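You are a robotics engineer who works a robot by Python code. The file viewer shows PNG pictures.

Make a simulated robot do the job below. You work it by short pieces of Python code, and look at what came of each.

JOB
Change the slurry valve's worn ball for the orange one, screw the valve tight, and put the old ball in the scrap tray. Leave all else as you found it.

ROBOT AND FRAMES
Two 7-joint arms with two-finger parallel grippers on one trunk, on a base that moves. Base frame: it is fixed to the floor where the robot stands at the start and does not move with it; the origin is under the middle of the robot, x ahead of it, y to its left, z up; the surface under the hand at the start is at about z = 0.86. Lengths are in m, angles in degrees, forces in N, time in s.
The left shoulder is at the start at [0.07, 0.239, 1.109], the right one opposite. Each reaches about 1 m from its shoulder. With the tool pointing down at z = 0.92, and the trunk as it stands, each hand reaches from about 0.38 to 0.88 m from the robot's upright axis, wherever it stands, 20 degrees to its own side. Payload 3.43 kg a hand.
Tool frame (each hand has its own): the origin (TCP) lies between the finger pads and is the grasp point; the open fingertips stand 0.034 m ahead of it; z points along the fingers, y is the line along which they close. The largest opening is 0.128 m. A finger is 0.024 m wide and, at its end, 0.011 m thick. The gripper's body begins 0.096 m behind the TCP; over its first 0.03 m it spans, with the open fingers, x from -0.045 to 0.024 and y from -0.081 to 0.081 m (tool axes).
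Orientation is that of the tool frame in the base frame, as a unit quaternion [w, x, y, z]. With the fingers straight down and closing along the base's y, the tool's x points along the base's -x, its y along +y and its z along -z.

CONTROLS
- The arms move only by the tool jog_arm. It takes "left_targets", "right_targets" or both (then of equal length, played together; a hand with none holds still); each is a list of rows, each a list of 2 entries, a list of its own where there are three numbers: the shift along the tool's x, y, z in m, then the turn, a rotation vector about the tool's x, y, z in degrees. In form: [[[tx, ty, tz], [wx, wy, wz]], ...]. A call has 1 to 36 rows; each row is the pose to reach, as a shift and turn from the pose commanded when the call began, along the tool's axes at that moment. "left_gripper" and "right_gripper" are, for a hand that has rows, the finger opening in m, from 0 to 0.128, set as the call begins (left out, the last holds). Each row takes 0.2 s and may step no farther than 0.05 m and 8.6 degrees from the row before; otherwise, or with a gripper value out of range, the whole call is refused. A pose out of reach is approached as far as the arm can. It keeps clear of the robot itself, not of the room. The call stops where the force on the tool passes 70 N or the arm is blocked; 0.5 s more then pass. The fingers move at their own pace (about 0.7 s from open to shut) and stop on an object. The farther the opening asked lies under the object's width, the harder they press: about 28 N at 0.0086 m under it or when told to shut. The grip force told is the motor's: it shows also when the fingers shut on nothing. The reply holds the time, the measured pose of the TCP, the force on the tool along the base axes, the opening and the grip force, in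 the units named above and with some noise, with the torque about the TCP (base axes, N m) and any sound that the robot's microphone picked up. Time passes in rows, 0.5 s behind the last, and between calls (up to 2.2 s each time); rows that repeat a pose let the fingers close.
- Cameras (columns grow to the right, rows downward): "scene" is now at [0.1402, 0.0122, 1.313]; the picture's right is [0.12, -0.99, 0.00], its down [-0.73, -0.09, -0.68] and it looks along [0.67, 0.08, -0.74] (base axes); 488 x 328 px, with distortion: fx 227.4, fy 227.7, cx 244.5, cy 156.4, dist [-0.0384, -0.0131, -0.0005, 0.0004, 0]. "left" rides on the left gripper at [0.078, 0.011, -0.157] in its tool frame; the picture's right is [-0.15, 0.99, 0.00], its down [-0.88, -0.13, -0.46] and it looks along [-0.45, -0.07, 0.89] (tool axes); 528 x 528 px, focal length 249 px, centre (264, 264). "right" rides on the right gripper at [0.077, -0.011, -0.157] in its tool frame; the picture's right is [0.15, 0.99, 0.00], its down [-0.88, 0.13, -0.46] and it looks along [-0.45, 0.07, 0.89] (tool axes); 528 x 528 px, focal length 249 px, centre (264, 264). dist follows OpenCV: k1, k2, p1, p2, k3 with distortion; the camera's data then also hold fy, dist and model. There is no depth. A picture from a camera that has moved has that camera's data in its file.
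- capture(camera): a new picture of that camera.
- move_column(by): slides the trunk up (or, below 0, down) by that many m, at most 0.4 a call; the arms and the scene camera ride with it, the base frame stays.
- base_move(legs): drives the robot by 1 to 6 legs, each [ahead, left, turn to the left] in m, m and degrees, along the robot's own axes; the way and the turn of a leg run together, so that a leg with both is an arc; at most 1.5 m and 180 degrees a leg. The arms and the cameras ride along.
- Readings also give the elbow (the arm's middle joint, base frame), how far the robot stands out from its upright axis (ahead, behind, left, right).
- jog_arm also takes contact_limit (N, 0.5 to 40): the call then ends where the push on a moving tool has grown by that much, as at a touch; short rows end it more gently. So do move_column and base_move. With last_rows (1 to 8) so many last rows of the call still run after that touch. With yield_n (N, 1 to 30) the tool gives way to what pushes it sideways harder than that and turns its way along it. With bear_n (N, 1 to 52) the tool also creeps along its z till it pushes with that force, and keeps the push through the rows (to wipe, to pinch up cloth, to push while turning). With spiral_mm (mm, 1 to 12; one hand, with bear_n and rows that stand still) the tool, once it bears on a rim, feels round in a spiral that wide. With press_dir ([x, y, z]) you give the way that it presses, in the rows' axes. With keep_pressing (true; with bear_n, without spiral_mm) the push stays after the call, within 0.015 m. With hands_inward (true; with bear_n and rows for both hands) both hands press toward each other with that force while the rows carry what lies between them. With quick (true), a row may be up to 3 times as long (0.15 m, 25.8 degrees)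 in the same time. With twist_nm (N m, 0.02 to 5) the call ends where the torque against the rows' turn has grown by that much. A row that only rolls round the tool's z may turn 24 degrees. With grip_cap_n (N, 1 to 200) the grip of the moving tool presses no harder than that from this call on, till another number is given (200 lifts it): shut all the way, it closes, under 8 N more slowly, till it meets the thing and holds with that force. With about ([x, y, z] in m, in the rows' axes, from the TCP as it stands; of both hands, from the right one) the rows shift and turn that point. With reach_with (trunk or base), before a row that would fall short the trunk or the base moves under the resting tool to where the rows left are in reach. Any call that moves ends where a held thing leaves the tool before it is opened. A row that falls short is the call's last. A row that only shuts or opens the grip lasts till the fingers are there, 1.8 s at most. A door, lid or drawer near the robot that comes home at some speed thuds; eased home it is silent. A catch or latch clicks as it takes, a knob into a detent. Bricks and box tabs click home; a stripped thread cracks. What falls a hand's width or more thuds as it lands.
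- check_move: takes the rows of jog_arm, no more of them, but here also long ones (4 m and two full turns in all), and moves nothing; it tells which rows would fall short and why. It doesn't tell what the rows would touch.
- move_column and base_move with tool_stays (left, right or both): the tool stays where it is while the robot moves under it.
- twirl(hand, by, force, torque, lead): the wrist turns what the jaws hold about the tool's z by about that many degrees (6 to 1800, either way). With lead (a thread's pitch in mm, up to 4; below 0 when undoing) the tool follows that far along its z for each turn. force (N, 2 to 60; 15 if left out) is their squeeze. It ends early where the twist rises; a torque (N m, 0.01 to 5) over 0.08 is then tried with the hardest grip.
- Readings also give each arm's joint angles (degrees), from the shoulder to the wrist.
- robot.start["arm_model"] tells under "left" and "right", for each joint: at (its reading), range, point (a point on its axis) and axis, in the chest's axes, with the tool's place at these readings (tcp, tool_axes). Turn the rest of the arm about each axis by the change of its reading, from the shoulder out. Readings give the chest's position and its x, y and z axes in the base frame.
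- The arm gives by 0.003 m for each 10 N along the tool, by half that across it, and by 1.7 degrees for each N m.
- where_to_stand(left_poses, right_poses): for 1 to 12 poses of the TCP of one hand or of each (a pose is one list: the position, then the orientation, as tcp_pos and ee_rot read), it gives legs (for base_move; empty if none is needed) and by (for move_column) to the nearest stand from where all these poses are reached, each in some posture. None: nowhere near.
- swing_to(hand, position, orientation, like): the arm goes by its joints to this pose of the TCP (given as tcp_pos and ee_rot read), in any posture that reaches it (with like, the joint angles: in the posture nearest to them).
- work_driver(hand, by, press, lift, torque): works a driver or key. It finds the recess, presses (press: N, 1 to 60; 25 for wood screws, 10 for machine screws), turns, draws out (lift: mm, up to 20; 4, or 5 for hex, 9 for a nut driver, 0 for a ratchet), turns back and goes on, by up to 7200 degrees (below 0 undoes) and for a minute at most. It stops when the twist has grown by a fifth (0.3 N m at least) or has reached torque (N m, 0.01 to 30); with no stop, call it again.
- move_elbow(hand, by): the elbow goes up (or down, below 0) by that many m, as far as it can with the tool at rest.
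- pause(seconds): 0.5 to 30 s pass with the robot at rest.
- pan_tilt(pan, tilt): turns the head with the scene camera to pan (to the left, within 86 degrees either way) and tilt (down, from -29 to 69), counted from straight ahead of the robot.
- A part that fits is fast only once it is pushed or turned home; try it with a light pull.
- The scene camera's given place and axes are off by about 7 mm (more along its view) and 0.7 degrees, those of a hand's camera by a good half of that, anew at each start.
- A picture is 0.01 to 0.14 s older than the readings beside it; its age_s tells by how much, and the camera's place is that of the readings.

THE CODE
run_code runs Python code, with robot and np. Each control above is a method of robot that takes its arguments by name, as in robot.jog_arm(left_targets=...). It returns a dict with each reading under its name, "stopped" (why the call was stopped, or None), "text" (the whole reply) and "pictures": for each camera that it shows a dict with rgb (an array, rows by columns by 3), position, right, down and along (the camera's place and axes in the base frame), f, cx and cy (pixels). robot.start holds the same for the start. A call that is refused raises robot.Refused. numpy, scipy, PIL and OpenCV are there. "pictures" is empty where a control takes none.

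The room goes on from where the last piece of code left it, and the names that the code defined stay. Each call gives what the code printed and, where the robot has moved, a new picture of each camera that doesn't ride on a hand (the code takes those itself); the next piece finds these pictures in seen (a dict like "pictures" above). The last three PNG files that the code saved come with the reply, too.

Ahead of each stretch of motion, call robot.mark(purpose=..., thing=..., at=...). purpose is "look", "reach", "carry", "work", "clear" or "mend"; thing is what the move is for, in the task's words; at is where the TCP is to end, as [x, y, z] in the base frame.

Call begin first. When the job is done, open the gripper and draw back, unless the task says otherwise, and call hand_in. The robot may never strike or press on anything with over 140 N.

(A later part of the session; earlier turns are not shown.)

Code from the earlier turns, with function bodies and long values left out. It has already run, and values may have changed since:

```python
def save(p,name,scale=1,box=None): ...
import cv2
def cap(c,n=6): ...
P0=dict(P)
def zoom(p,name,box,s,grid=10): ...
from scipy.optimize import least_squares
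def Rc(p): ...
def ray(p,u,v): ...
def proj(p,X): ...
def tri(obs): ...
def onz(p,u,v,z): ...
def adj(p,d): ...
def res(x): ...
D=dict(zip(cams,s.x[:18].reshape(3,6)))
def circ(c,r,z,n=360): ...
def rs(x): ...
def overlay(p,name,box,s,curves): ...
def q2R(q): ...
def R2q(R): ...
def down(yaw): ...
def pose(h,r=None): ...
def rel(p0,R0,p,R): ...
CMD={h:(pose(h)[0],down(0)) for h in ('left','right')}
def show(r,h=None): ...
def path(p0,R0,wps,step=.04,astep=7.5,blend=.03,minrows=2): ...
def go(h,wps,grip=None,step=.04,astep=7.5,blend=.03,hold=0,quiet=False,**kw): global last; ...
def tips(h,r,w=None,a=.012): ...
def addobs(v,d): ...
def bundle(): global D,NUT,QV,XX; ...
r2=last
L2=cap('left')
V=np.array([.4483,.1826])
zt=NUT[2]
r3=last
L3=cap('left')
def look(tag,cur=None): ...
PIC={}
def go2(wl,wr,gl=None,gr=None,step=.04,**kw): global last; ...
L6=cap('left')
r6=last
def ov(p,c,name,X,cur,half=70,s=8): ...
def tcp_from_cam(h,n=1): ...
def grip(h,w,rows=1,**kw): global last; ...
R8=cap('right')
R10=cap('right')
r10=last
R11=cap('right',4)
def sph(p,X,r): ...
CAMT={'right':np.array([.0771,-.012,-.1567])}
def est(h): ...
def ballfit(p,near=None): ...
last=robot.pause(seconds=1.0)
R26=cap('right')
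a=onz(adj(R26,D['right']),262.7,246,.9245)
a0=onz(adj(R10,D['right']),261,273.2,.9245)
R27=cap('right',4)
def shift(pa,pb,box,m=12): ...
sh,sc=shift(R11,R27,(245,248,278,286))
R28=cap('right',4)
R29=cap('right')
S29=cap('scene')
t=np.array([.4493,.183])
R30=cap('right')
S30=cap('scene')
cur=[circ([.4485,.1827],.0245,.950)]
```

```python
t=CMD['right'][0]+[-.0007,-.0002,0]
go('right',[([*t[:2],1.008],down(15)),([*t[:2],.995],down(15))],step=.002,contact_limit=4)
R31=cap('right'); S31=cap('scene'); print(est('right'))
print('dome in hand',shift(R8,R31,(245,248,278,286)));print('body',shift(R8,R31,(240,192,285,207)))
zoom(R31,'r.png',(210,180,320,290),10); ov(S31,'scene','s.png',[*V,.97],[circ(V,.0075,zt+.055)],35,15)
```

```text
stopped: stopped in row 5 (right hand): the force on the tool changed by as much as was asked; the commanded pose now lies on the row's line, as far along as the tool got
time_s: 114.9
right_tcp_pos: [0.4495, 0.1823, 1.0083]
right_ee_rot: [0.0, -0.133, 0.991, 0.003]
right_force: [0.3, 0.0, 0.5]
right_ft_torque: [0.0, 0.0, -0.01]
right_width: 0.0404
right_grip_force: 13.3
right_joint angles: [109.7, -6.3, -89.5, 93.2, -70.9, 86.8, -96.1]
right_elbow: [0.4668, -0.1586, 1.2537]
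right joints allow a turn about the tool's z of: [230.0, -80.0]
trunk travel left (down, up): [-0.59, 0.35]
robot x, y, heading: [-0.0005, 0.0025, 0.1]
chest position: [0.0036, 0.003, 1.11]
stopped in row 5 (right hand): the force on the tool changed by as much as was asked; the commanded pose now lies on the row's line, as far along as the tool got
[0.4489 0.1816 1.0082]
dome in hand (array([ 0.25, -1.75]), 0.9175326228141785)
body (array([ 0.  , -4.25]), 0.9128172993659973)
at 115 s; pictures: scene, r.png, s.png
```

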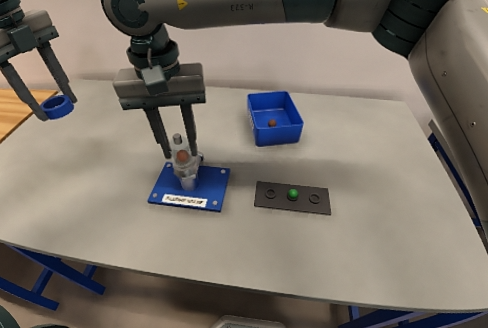

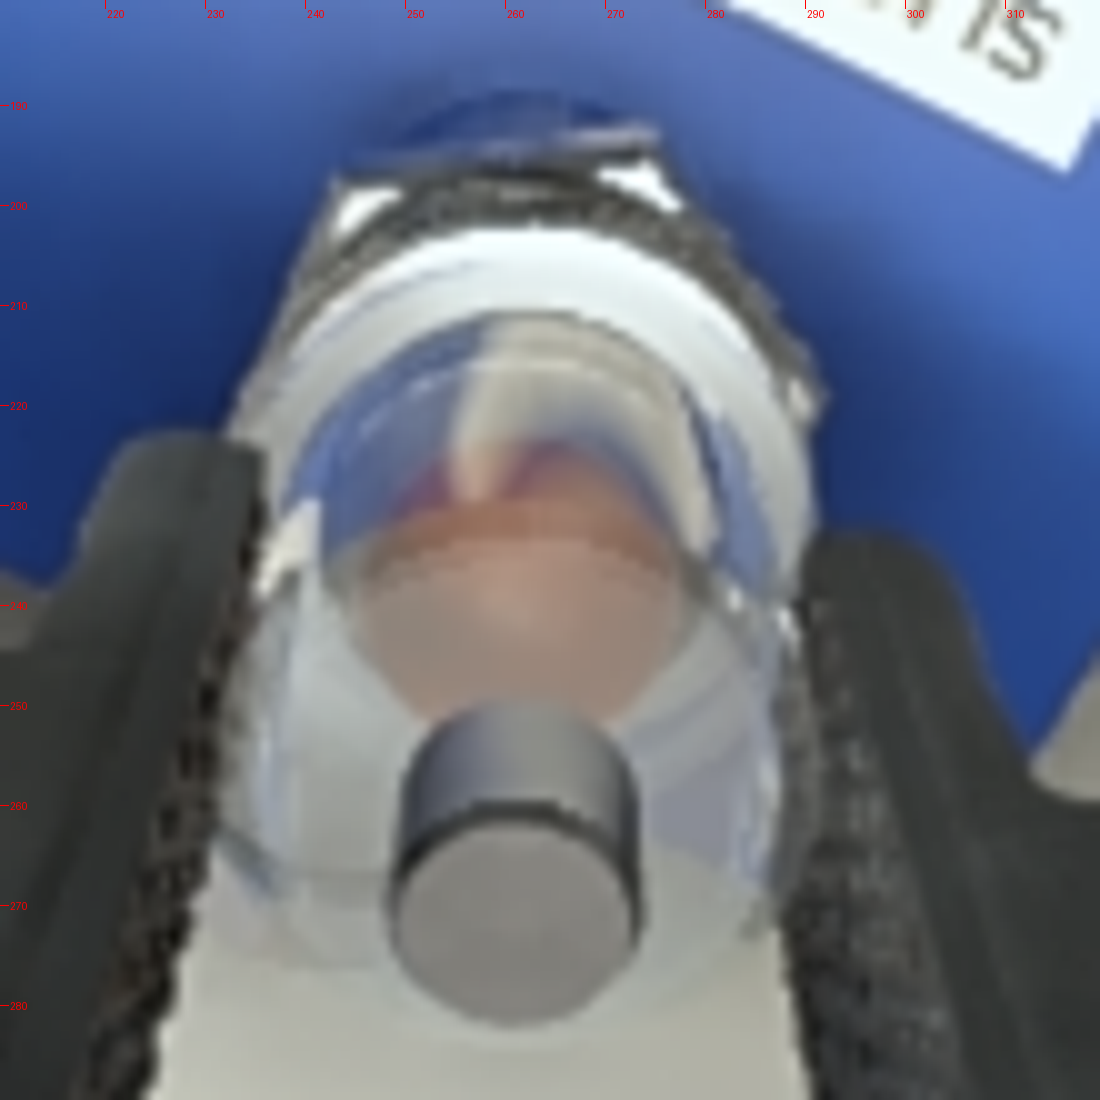

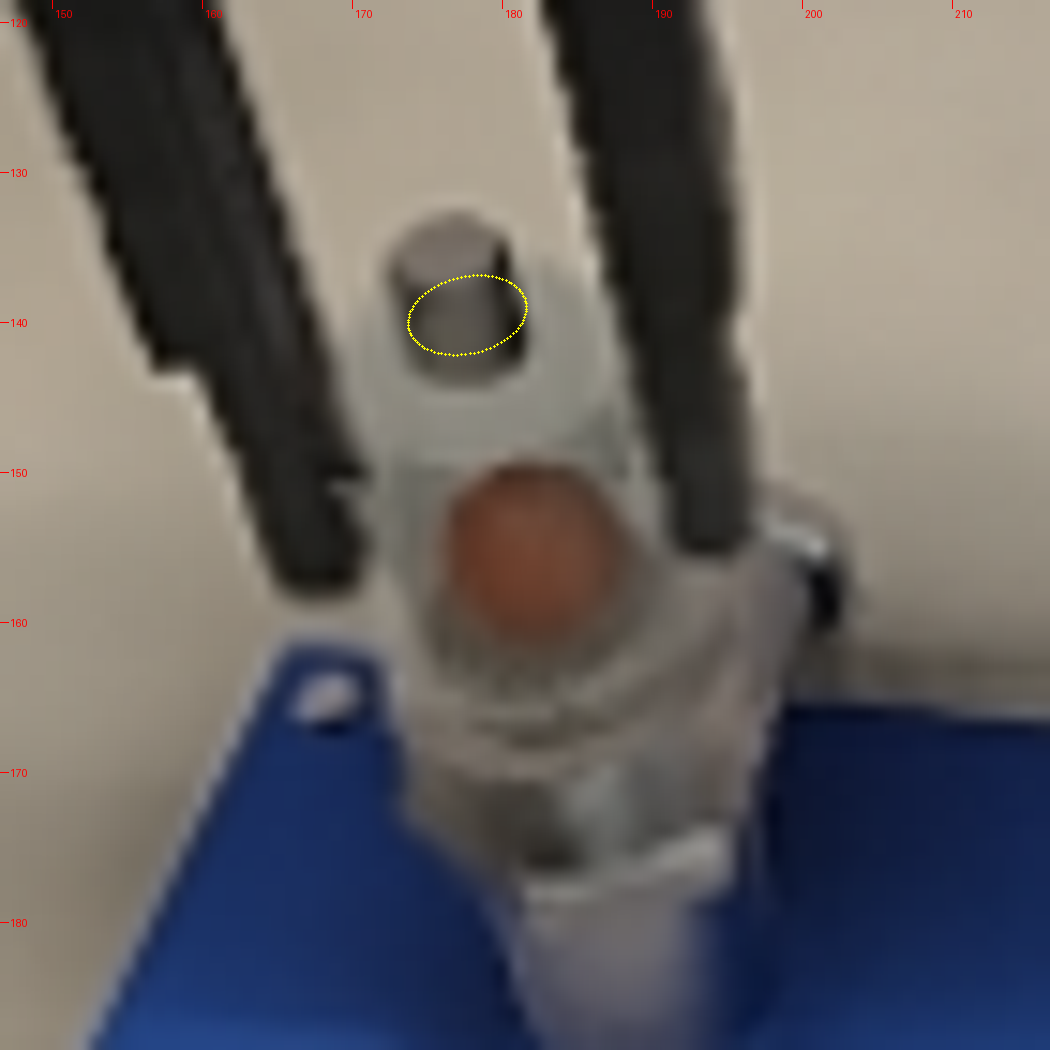

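```python
robot.mark(purpose='work',thing="slurry valve's clear dome",at=[.449,.1825,.999])
last=robot.jog_arm(right_targets=[[[0,0,0],[0,0,0]]]*3,bear_n=8,spiral_mm=2); show(last,'right')
R32=cap('right'); S32=cap('scene'); print(est('right'))
print('dome in hand',shift(R8,R32,(245,248,278,286)));print('body',shift(R8,R32,(240,192,285,207)))
zoom(R32,'r.png',(210,180,320,290),10); ov(S32,'scene','s.png',[*V,.97],[circ(V,.0075,zt+.055)],35,15)
```

```text
stopped: stopped in row 3 (right hand): it sank and bears again, or is held from two sides; the commanded pose is now the measured one
time_s: 119.4
right_tcp_pos: [0.449, 0.1818, 0.9982]
right_ee_rot: [-0.003, -0.132, 0.991, 0.001]
right_force: [-0.6, -0.4, 1.3]
right_mean force: [0.05, 0.14, 5.52]
right_ft_torque: [0.0, 0.01, -0.02]
right_width: 0.0404
right_grip_force: 13.9
right_joint angles: [108.7, -6.4, -90.1, 93.2, -71.4, 86.7, -96.1]
right_elbow: [0.4699, -0.1575, 1.2454]
right joints allow a turn about the tool's z of: [230.0, -80.0]
the right tool went since the first touch: [0.0011, -0.001, -0.0102]
trunk travel left (down, up): [-0.59, 0.35]
robot x, y, heading: [-0.0005, 0.0025, 0.1]
chest position: [0.0036, 0.0029, 1.1098]
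stopped in row 3 (right hand): it sank and bears again, or is held from two sides; the commanded pose is now the measured one
[0.45   0.1813 0.9981]
dome in hand (array([ 0.5 , -1.75]), 0.9578887820243835)
body (array([ 1.75, -1.25]), 0.9382231831550598)
at 119 s; pictures: scene, r.png, s.png
```

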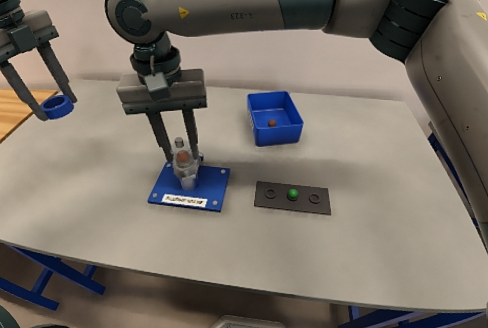

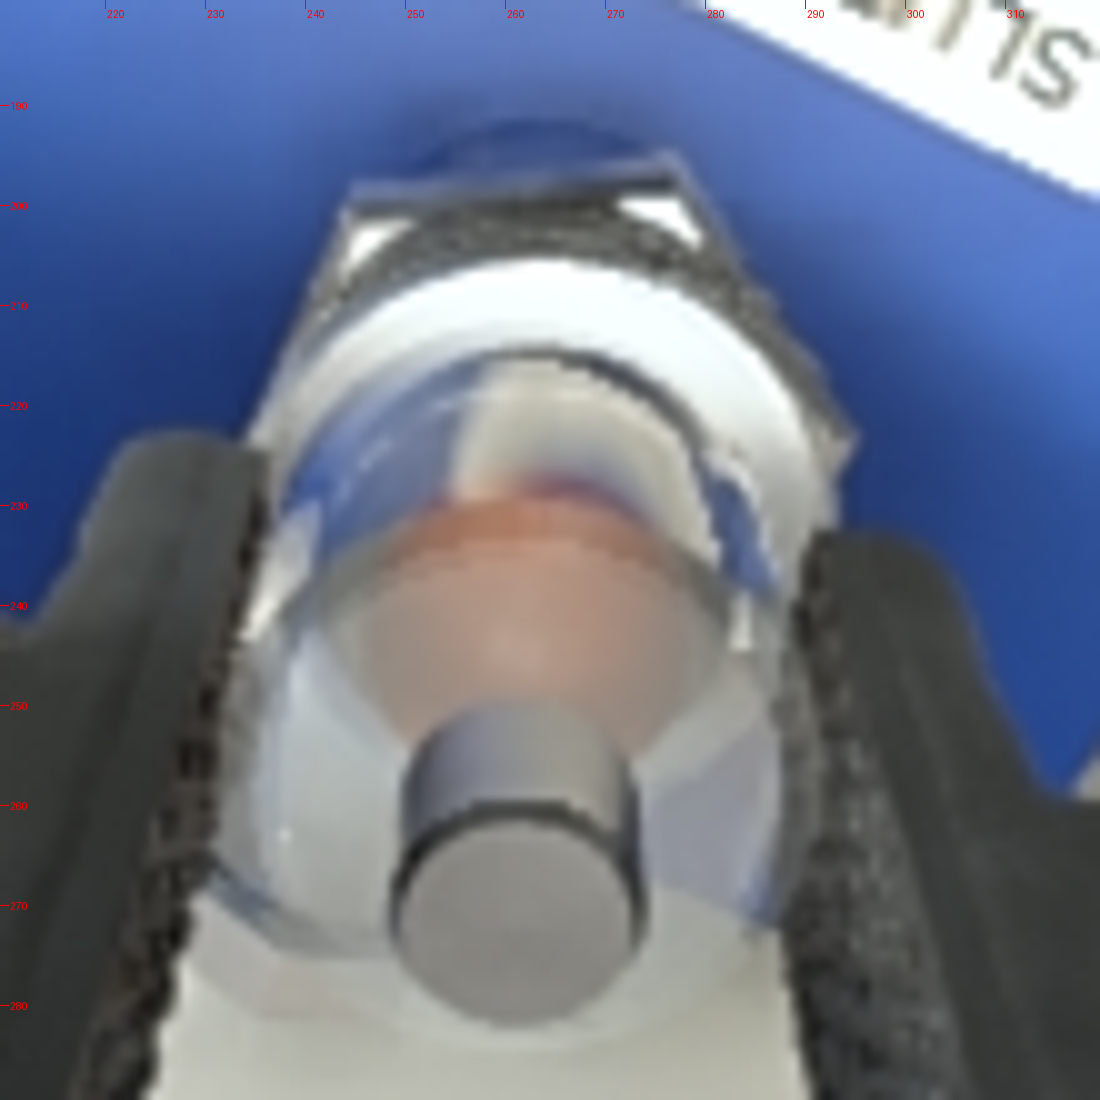

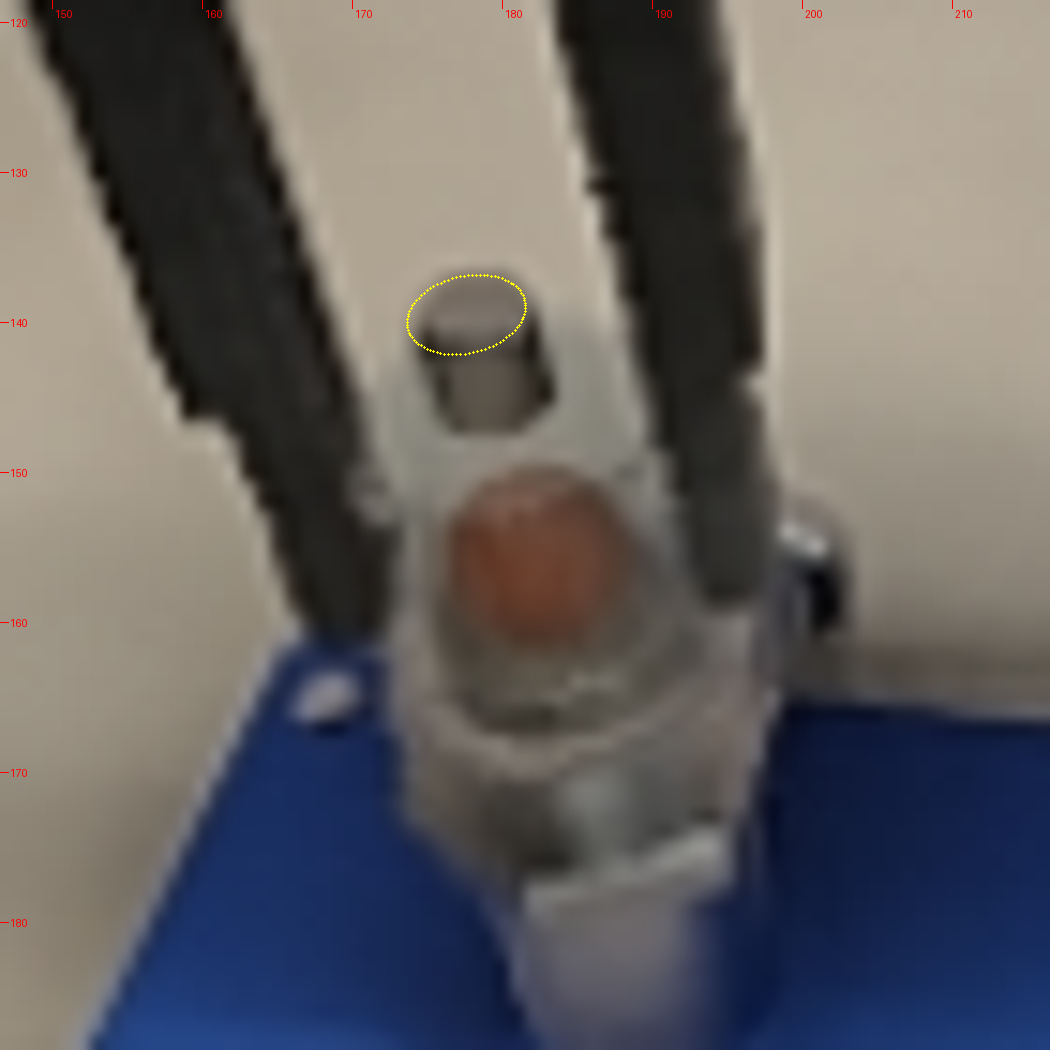

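```python
t=est('right')
robot.mark(purpose='clear',thing="slurry valve's clear dome",at=[.60,-.04,1.17])
grip('right',.062)
CMD['right']=(est('right'),pose('right')[1])
CAMT['left']=np.mean([pose('left',r)[1].inv().apply(p['position']-pose('left',r)[0]) for p,r in [(P0['left'],robot.start),(L2,r2),(L3,r3),(L6,r6),(PIC[4][0],PIC[4][3]),(PIC[5][0],PIC[5][3])]],0); print(CAMT)
CMD['left']=(est('left'),pose('left')[1])
pr=path(*CMD['right'],[([*t[:2],1.105],down(15)),([.60,-.04,1.17],down(0))],step=.035,blend=.04)
pl=path(*CMD['left'],[([*V,1.072],down(-110))],step=.04)
pl=[CMD['left']]*(len(pr)-len(pl)+1)+pl; pr=pr+[pr[-1]]
print('min sep',min(np.linalg.norm(a[0][:2]-b[0][:2]) for a,b in zip(pl,pr)))
a=dict(left_targets=[rel(*CMD['left'],*x) for x in pl],right_targets=[rel(*CMD['right'],*x) for x in pr])
txt=robot.check_move(**a)['text']; print(txt)
if 'every row' in txt:
    robot.mark(purpose='carry',thing="slurry valve's nut",at=[*V,.987])
    last=robot.jog_arm(**a); show(last); CMD['left'],CMD['right']=pl[-1],pr[-1]
    L,S,R=look(33); print('nut in hand',shift(PIC[5][0],L,(235,262,295,292)),est('left'))
```

```text
stopped: None
time_s: 120.0
right_tcp_pos: [0.4492, 0.1817, 0.9983]
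right_ee_rot: [-0.004, -0.132, 0.991, 0.0]
right_force: [0.3, 0.3, -0.8]
right_mean force: [0.43, 0.14, -0.12]
right_ft_torque: [0.0, -0.03, -0.04]
right_width: 0.0625
right_grip_force: 0.1
right_joint angles: [108.6, -6.5, -90.1, 93.1, -71.4, 86.8, -96.2]
right_elbow: [0.4699, -0.1575, 1.2454]
right joints allow a turn about the tool's z of: [230.0, -80.0]
trunk travel left (down, up): [-0.59, 0.35]
robot x, y, heading: [-0.0005, 0.0025, 0.1]
chest position: [0.0036, 0.003, 1.11]
{'right': array([ 0.0771, -0.012 , -0.1567]), 'left': array([ 0.0775,  0.0117, -0.1563])}
min sep 0.2693764095090734
every row is in reach
stopped: None
time_s: 123.6
left_tcp_pos: [0.4461, 0.1818, 1.072]
left_ee_rot: [0.0, 0.819, 0.574, -0.001]
left_force: [-0.4, -0.8, -0.6]
left_ft_torque: [0.01, 0.03, -0.04]
left_width: 0.0567
left_grip_force: 27.7
left_joint angles: [115.3, 43.0, -86.1, 123.7, -62.8, 96.8, 153.1]
left_elbow: [0.3737, 0.5076, 1.2544]
right_tcp_pos: [0.6004, -0.0416, 1.1704]
right_ee_rot: [0.002, -0.001, 1.0, 0.002]
right_force: [-0.1, -0.9, 0.2]
right_ft_torque: [0.01, 0.01, -0.03]
right_width: 0.0625
right_grip_force: 0.0
right_joint angles: [119.4, 16.2, -89.3, 79.1, -63.8, 103.1, -113.9]
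right_elbow: [0.4366, -0.3292, 1.3159]
left joints allow a turn about the tool's z of: [330.0, -20.0]
right joints allow a turn about the tool's z of: [310.0, -60.0]
trunk travel left (down, up): [-0.59, 0.35]
robot x, y, heading: [-0.0005, 0.0025, 0.1]
chest position: [0.0035, 0.0013, 1.1082]
nut in hand (array([0., 0.]), 0.9814202189445496) [0.4471 0.1818 1.0719]
at 124 s; pictures: scene, l.png, r.png, s.png
```

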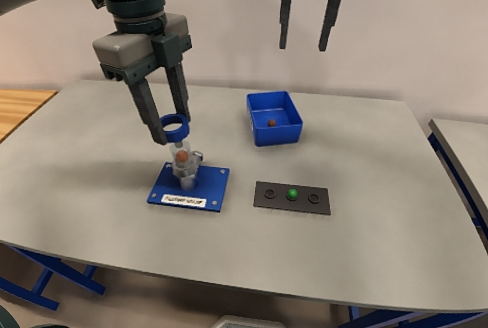

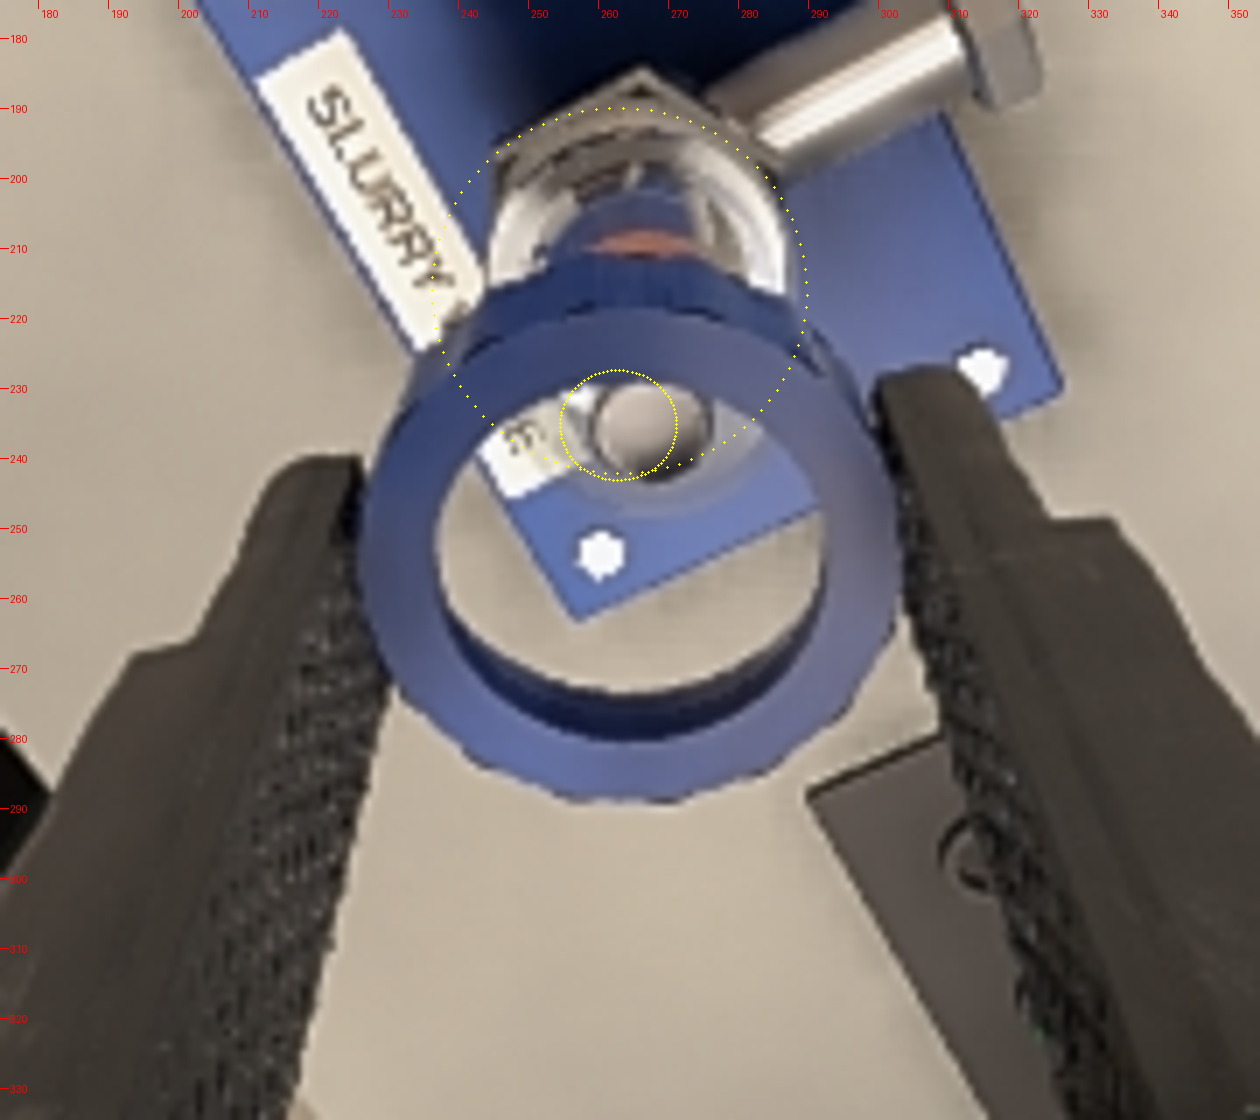

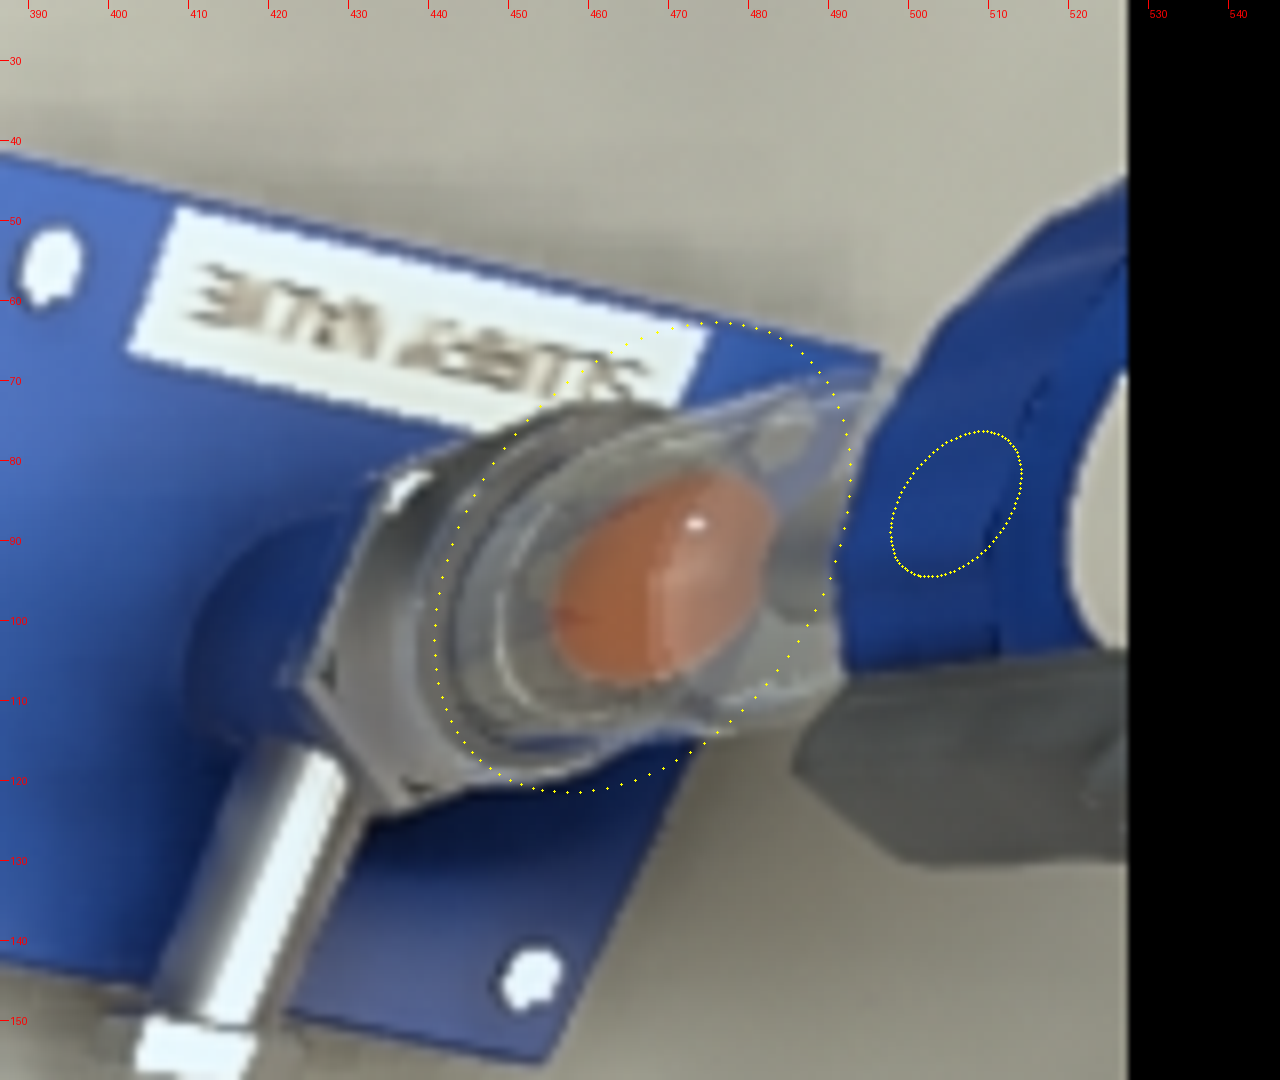

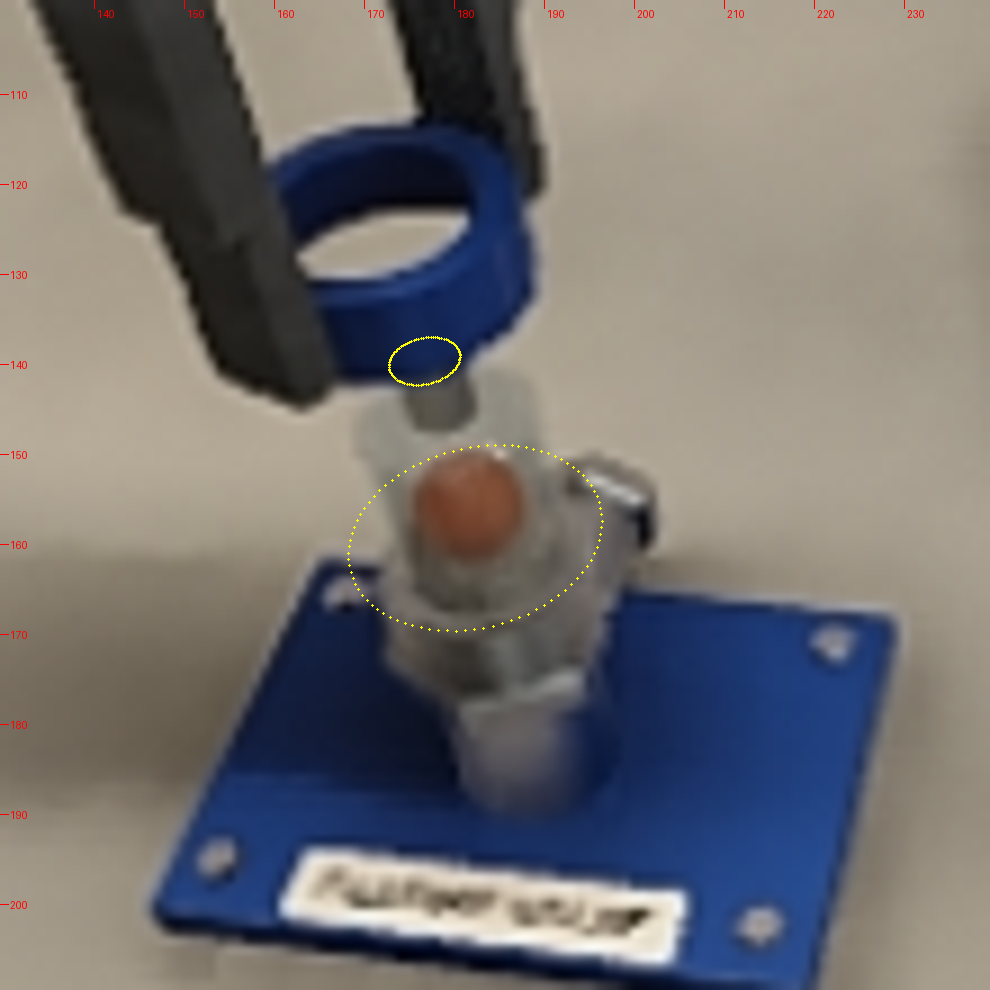

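```python
def toolcam(h,p,r):
    """corrected camera in the tool frame"""
    R=pose(h,r)[1]; q=dict(p); q['position']=CAMT[h]
    for k in ('right','down','along'): q[k]=R.inv().apply(p[k])
    return adj(q,D[h])
TC=toolcam('left',P0['left'],robot.start)
def fitc(c,uvs,z):
    X=np.array([onz(c,*uv,z)[:2] for uv in uvs]); s=least_squares(lambda x:np.linalg.norm(X-x[:2],axis=1)-x[2],[0,0,.02]); return s.x
for z in (.014,.016,.018):
    print(z,'hole',fitc(TC,[(236.8,252),(292.3,252),(264.5,229.4),(264.5,280.4)],z),'outer',fitc(TC,[(225.7,253),(303.5,253),(264.5,218.5),(264.5,289.3)],z))
print('nozzle ref',onz(TC,264.8,285.5,.9881-1.013))
print('nozzle now',onz(TC,267.6,235.6,1.072-1.013),'after lift',onz(TC,265,235,1.078-1.013))
n=onz(TC,267.6,235.6,1.072-1.013); hole=fitc(TC,[(236.8,252),(292.3,252),(264.5,229.4),(264.5,280.4)],.016)
d=pose('left')[1].apply([n[0]-hole[0],n[1]-hole[1],0]); print(d, est('left')+d)
```

```text
0.014 hole [0.0018 0.0013 0.0207] outer [0.0016 0.0013 0.0287]
0.016 hole [0.0008 0.0011 0.0209] outer [0.0007 0.0012 0.0291]
0.018 hole [-0.0001  0.001   0.0212] outer [-0.0003  0.001   0.0294]
nozzle ref [ 0.0009  0.0012 -0.0249]
nozzle now [0.0005 0.004  0.059 ] after lift [-0.0009  0.0014  0.065 ]
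[ 0.0025 -0.0013 -0.    ] [0.4496 0.1804 1.0719]
at 124 s; pictures: none, as the robot has not moved
```

```python
CMD['left']=(est('left'),pose('left')[1])
t=np.array([.4493,.1812])
robot.mark(purpose='carry',thing="slurry valve's nut",at=[*V,.987])
go('left',[([*t,1.055],down(-107)),([*t,1.021],down(-103))],step=.006,contact_limit=3)
L,S,R=look(34); print(est('left'))
```

```text
stopped: None
time_s: 126.4
left_tcp_pos: [0.4494, 0.1818, 1.022]
left_ee_rot: [0.003, 0.783, 0.622, 0.0]
left_force: [-0.2, 0.0, 0.0]
left_ft_torque: [0.02, 0.0, 0.0]
left_width: 0.0567
left_grip_force: 26.6
left_joint angles: [112.0, 43.7, -90.2, 127.3, -68.7, 92.1, 161.0]
left_elbow: [0.3793, 0.513, 1.2335]
left joints allow a turn about the tool's z of: [340.0, -10.0]
trunk travel left (down, up): [-0.59, 0.35]
robot x, y, heading: [-0.0005, 0.0025, 0.1]
chest position: [0.0047, 0.0018, 1.1108]
[0.4497 0.1816 1.0223]
at 126 s; pictures: scene, l.png, r.png, s.png
```

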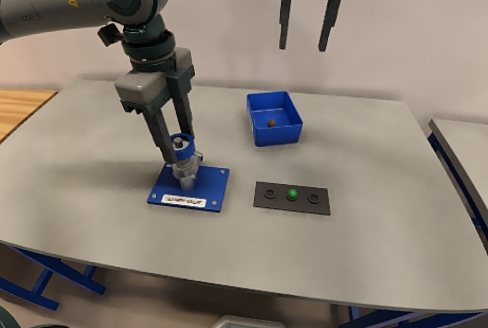

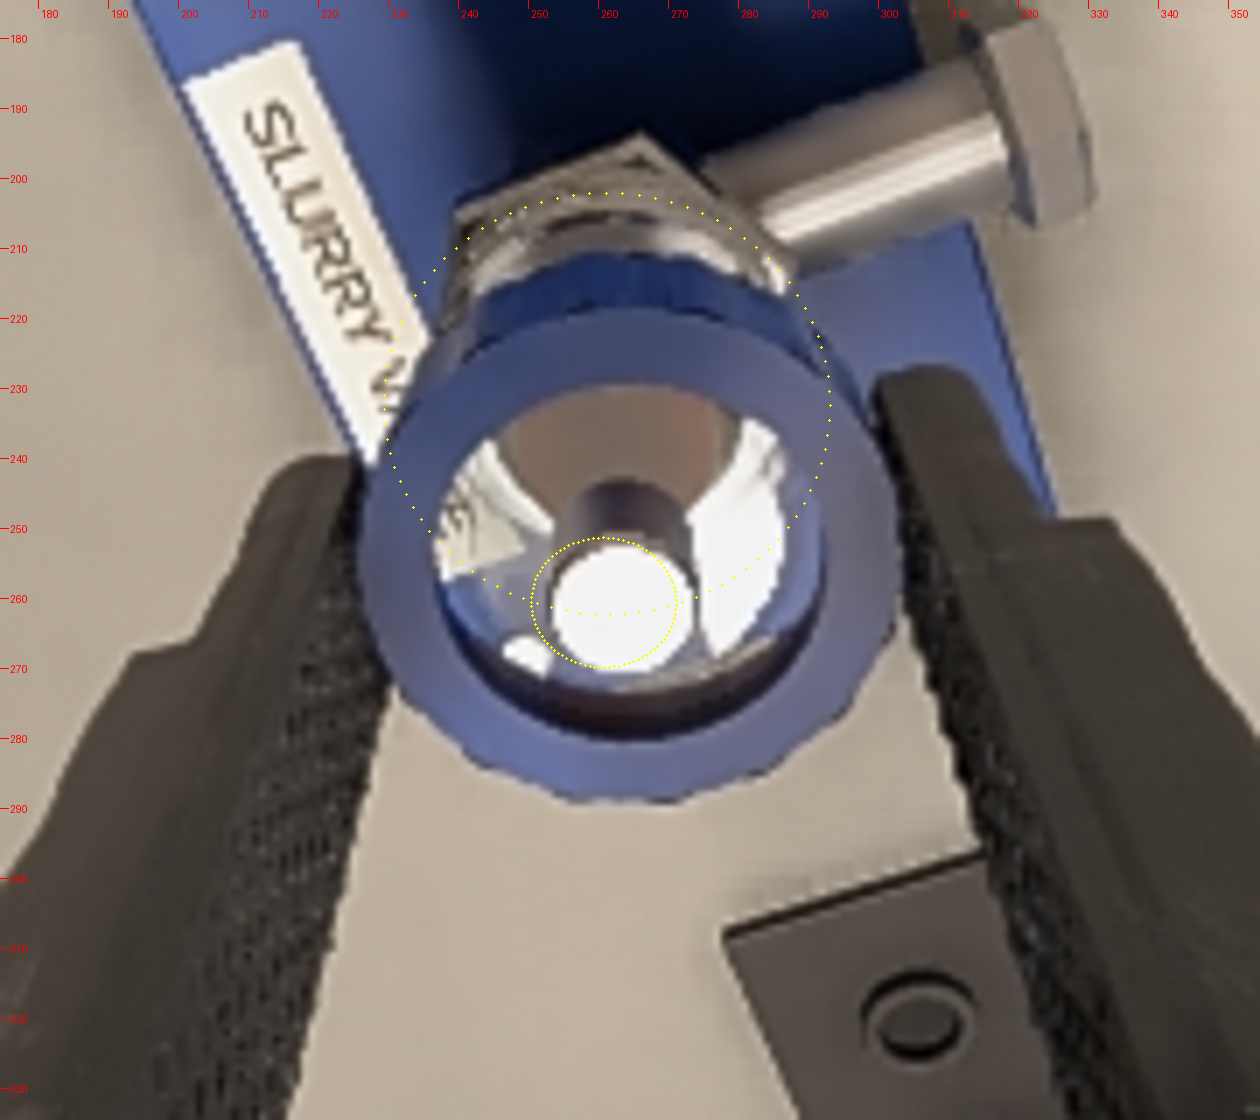

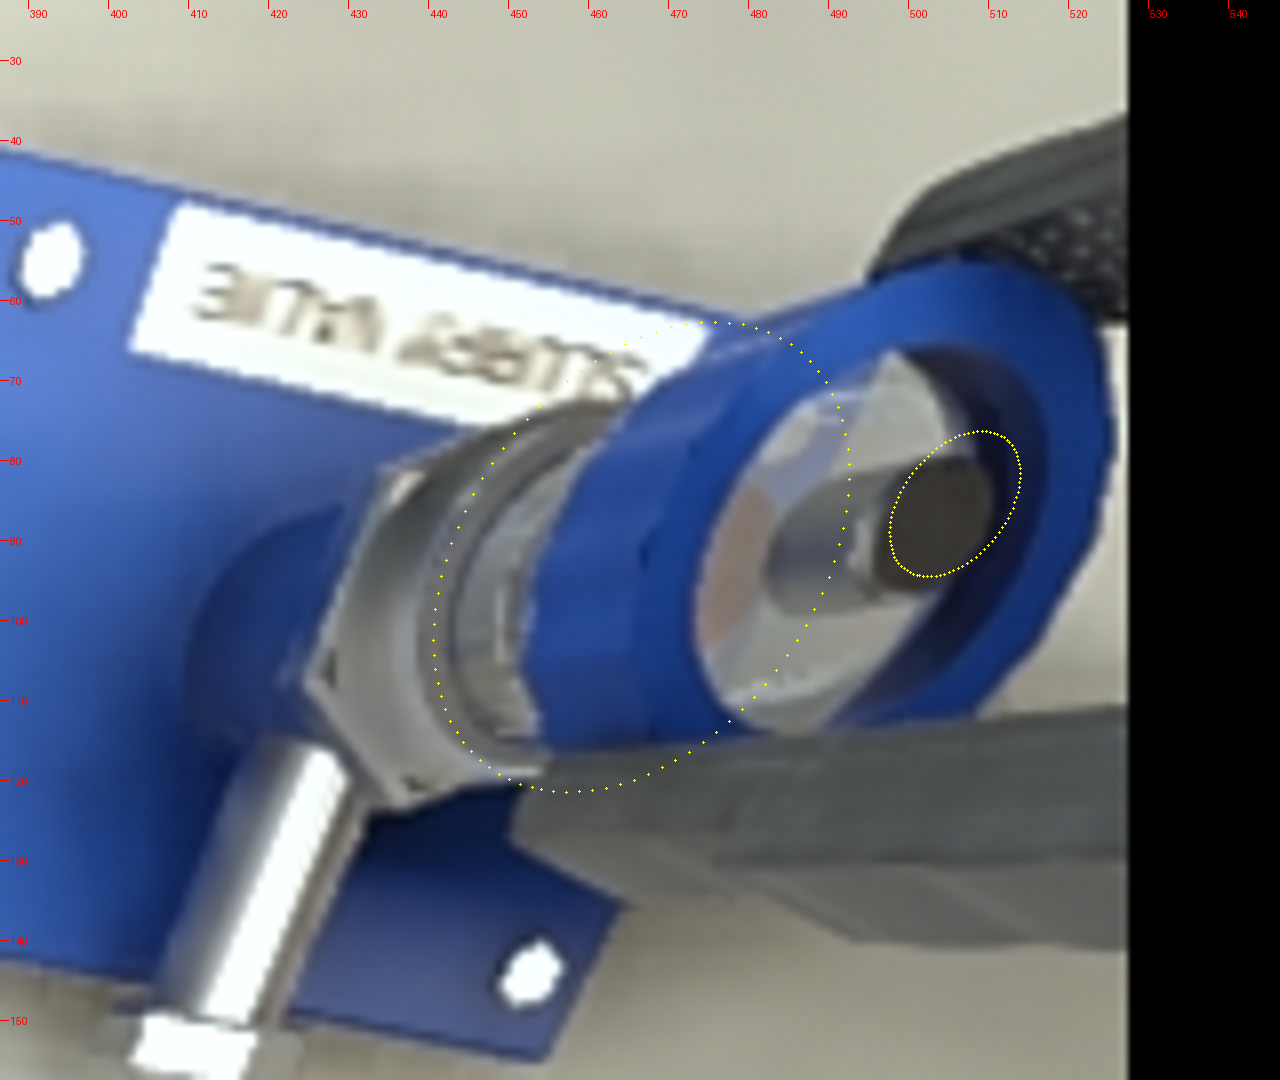

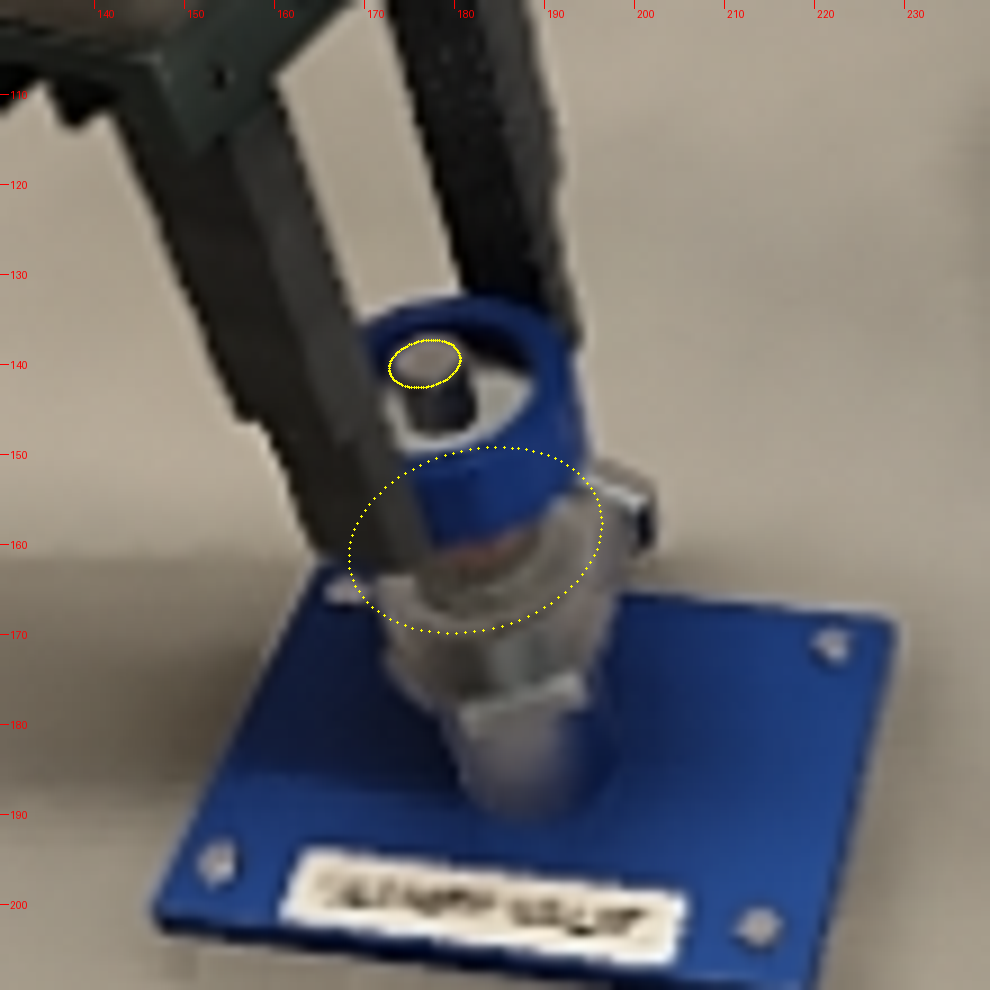

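```python
n=onz(TC,263.5,261.5,1.0223-1.013); d=pose('left')[1].apply([n[0]-hole[0],n[1]-hole[1],0]); print(d)
e=est('left'); CMD['left']=(e,down(-103))
t1=(e+d)[:2]; t2=np.array([.4484,.1817])
go('left',[([*t1,1.016],down(-103)),([*t1,1.005],down(-103)),([*t2,.995],down(-103)),([*t2,.979],down(-103))],step=.003,contact_limit=4)
L,S,R=look(35); print(est('left'))
```

```text
[-0.0011 -0.0007 -0.    ]
stopped: stopped in row 16 (left hand): the force on the tool changed by as much as was asked; the commanded pose now lies on the row's line, as far along as the tool got
time_s: 130.2
left_tcp_pos: [0.4479, 0.1829, 0.9835]
left_ee_rot: [0.002, 0.783, 0.622, 0.001]
left_force: [-1.4, 1.2, -0.1]
left_ft_torque: [0.07, 0.02, 0.03]
left_width: 0.0567
left_grip_force: 27.7
left_joint angles: [108.3, 44.1, -92.0, 129.7, -73.4, 89.9, 162.5]
left_elbow: [0.3836, 0.5159, 1.2121]
left joints allow a turn about the tool's z of: [340.0, -10.0]
trunk travel left (down, up): [-0.59, 0.35]
robot x, y, heading: [-0.0005, 0.0025, 0.1]
chest position: [0.0045, 0.0021, 1.1107]
stopped in row 16 (left hand): the force on the tool changed by as much as was asked; the commanded pose now lies on the row's line, as far along as the tool got
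[0.448  0.1825 0.983 ]
at 130 s; pictures: scene, l.png, r.png, s.png
```

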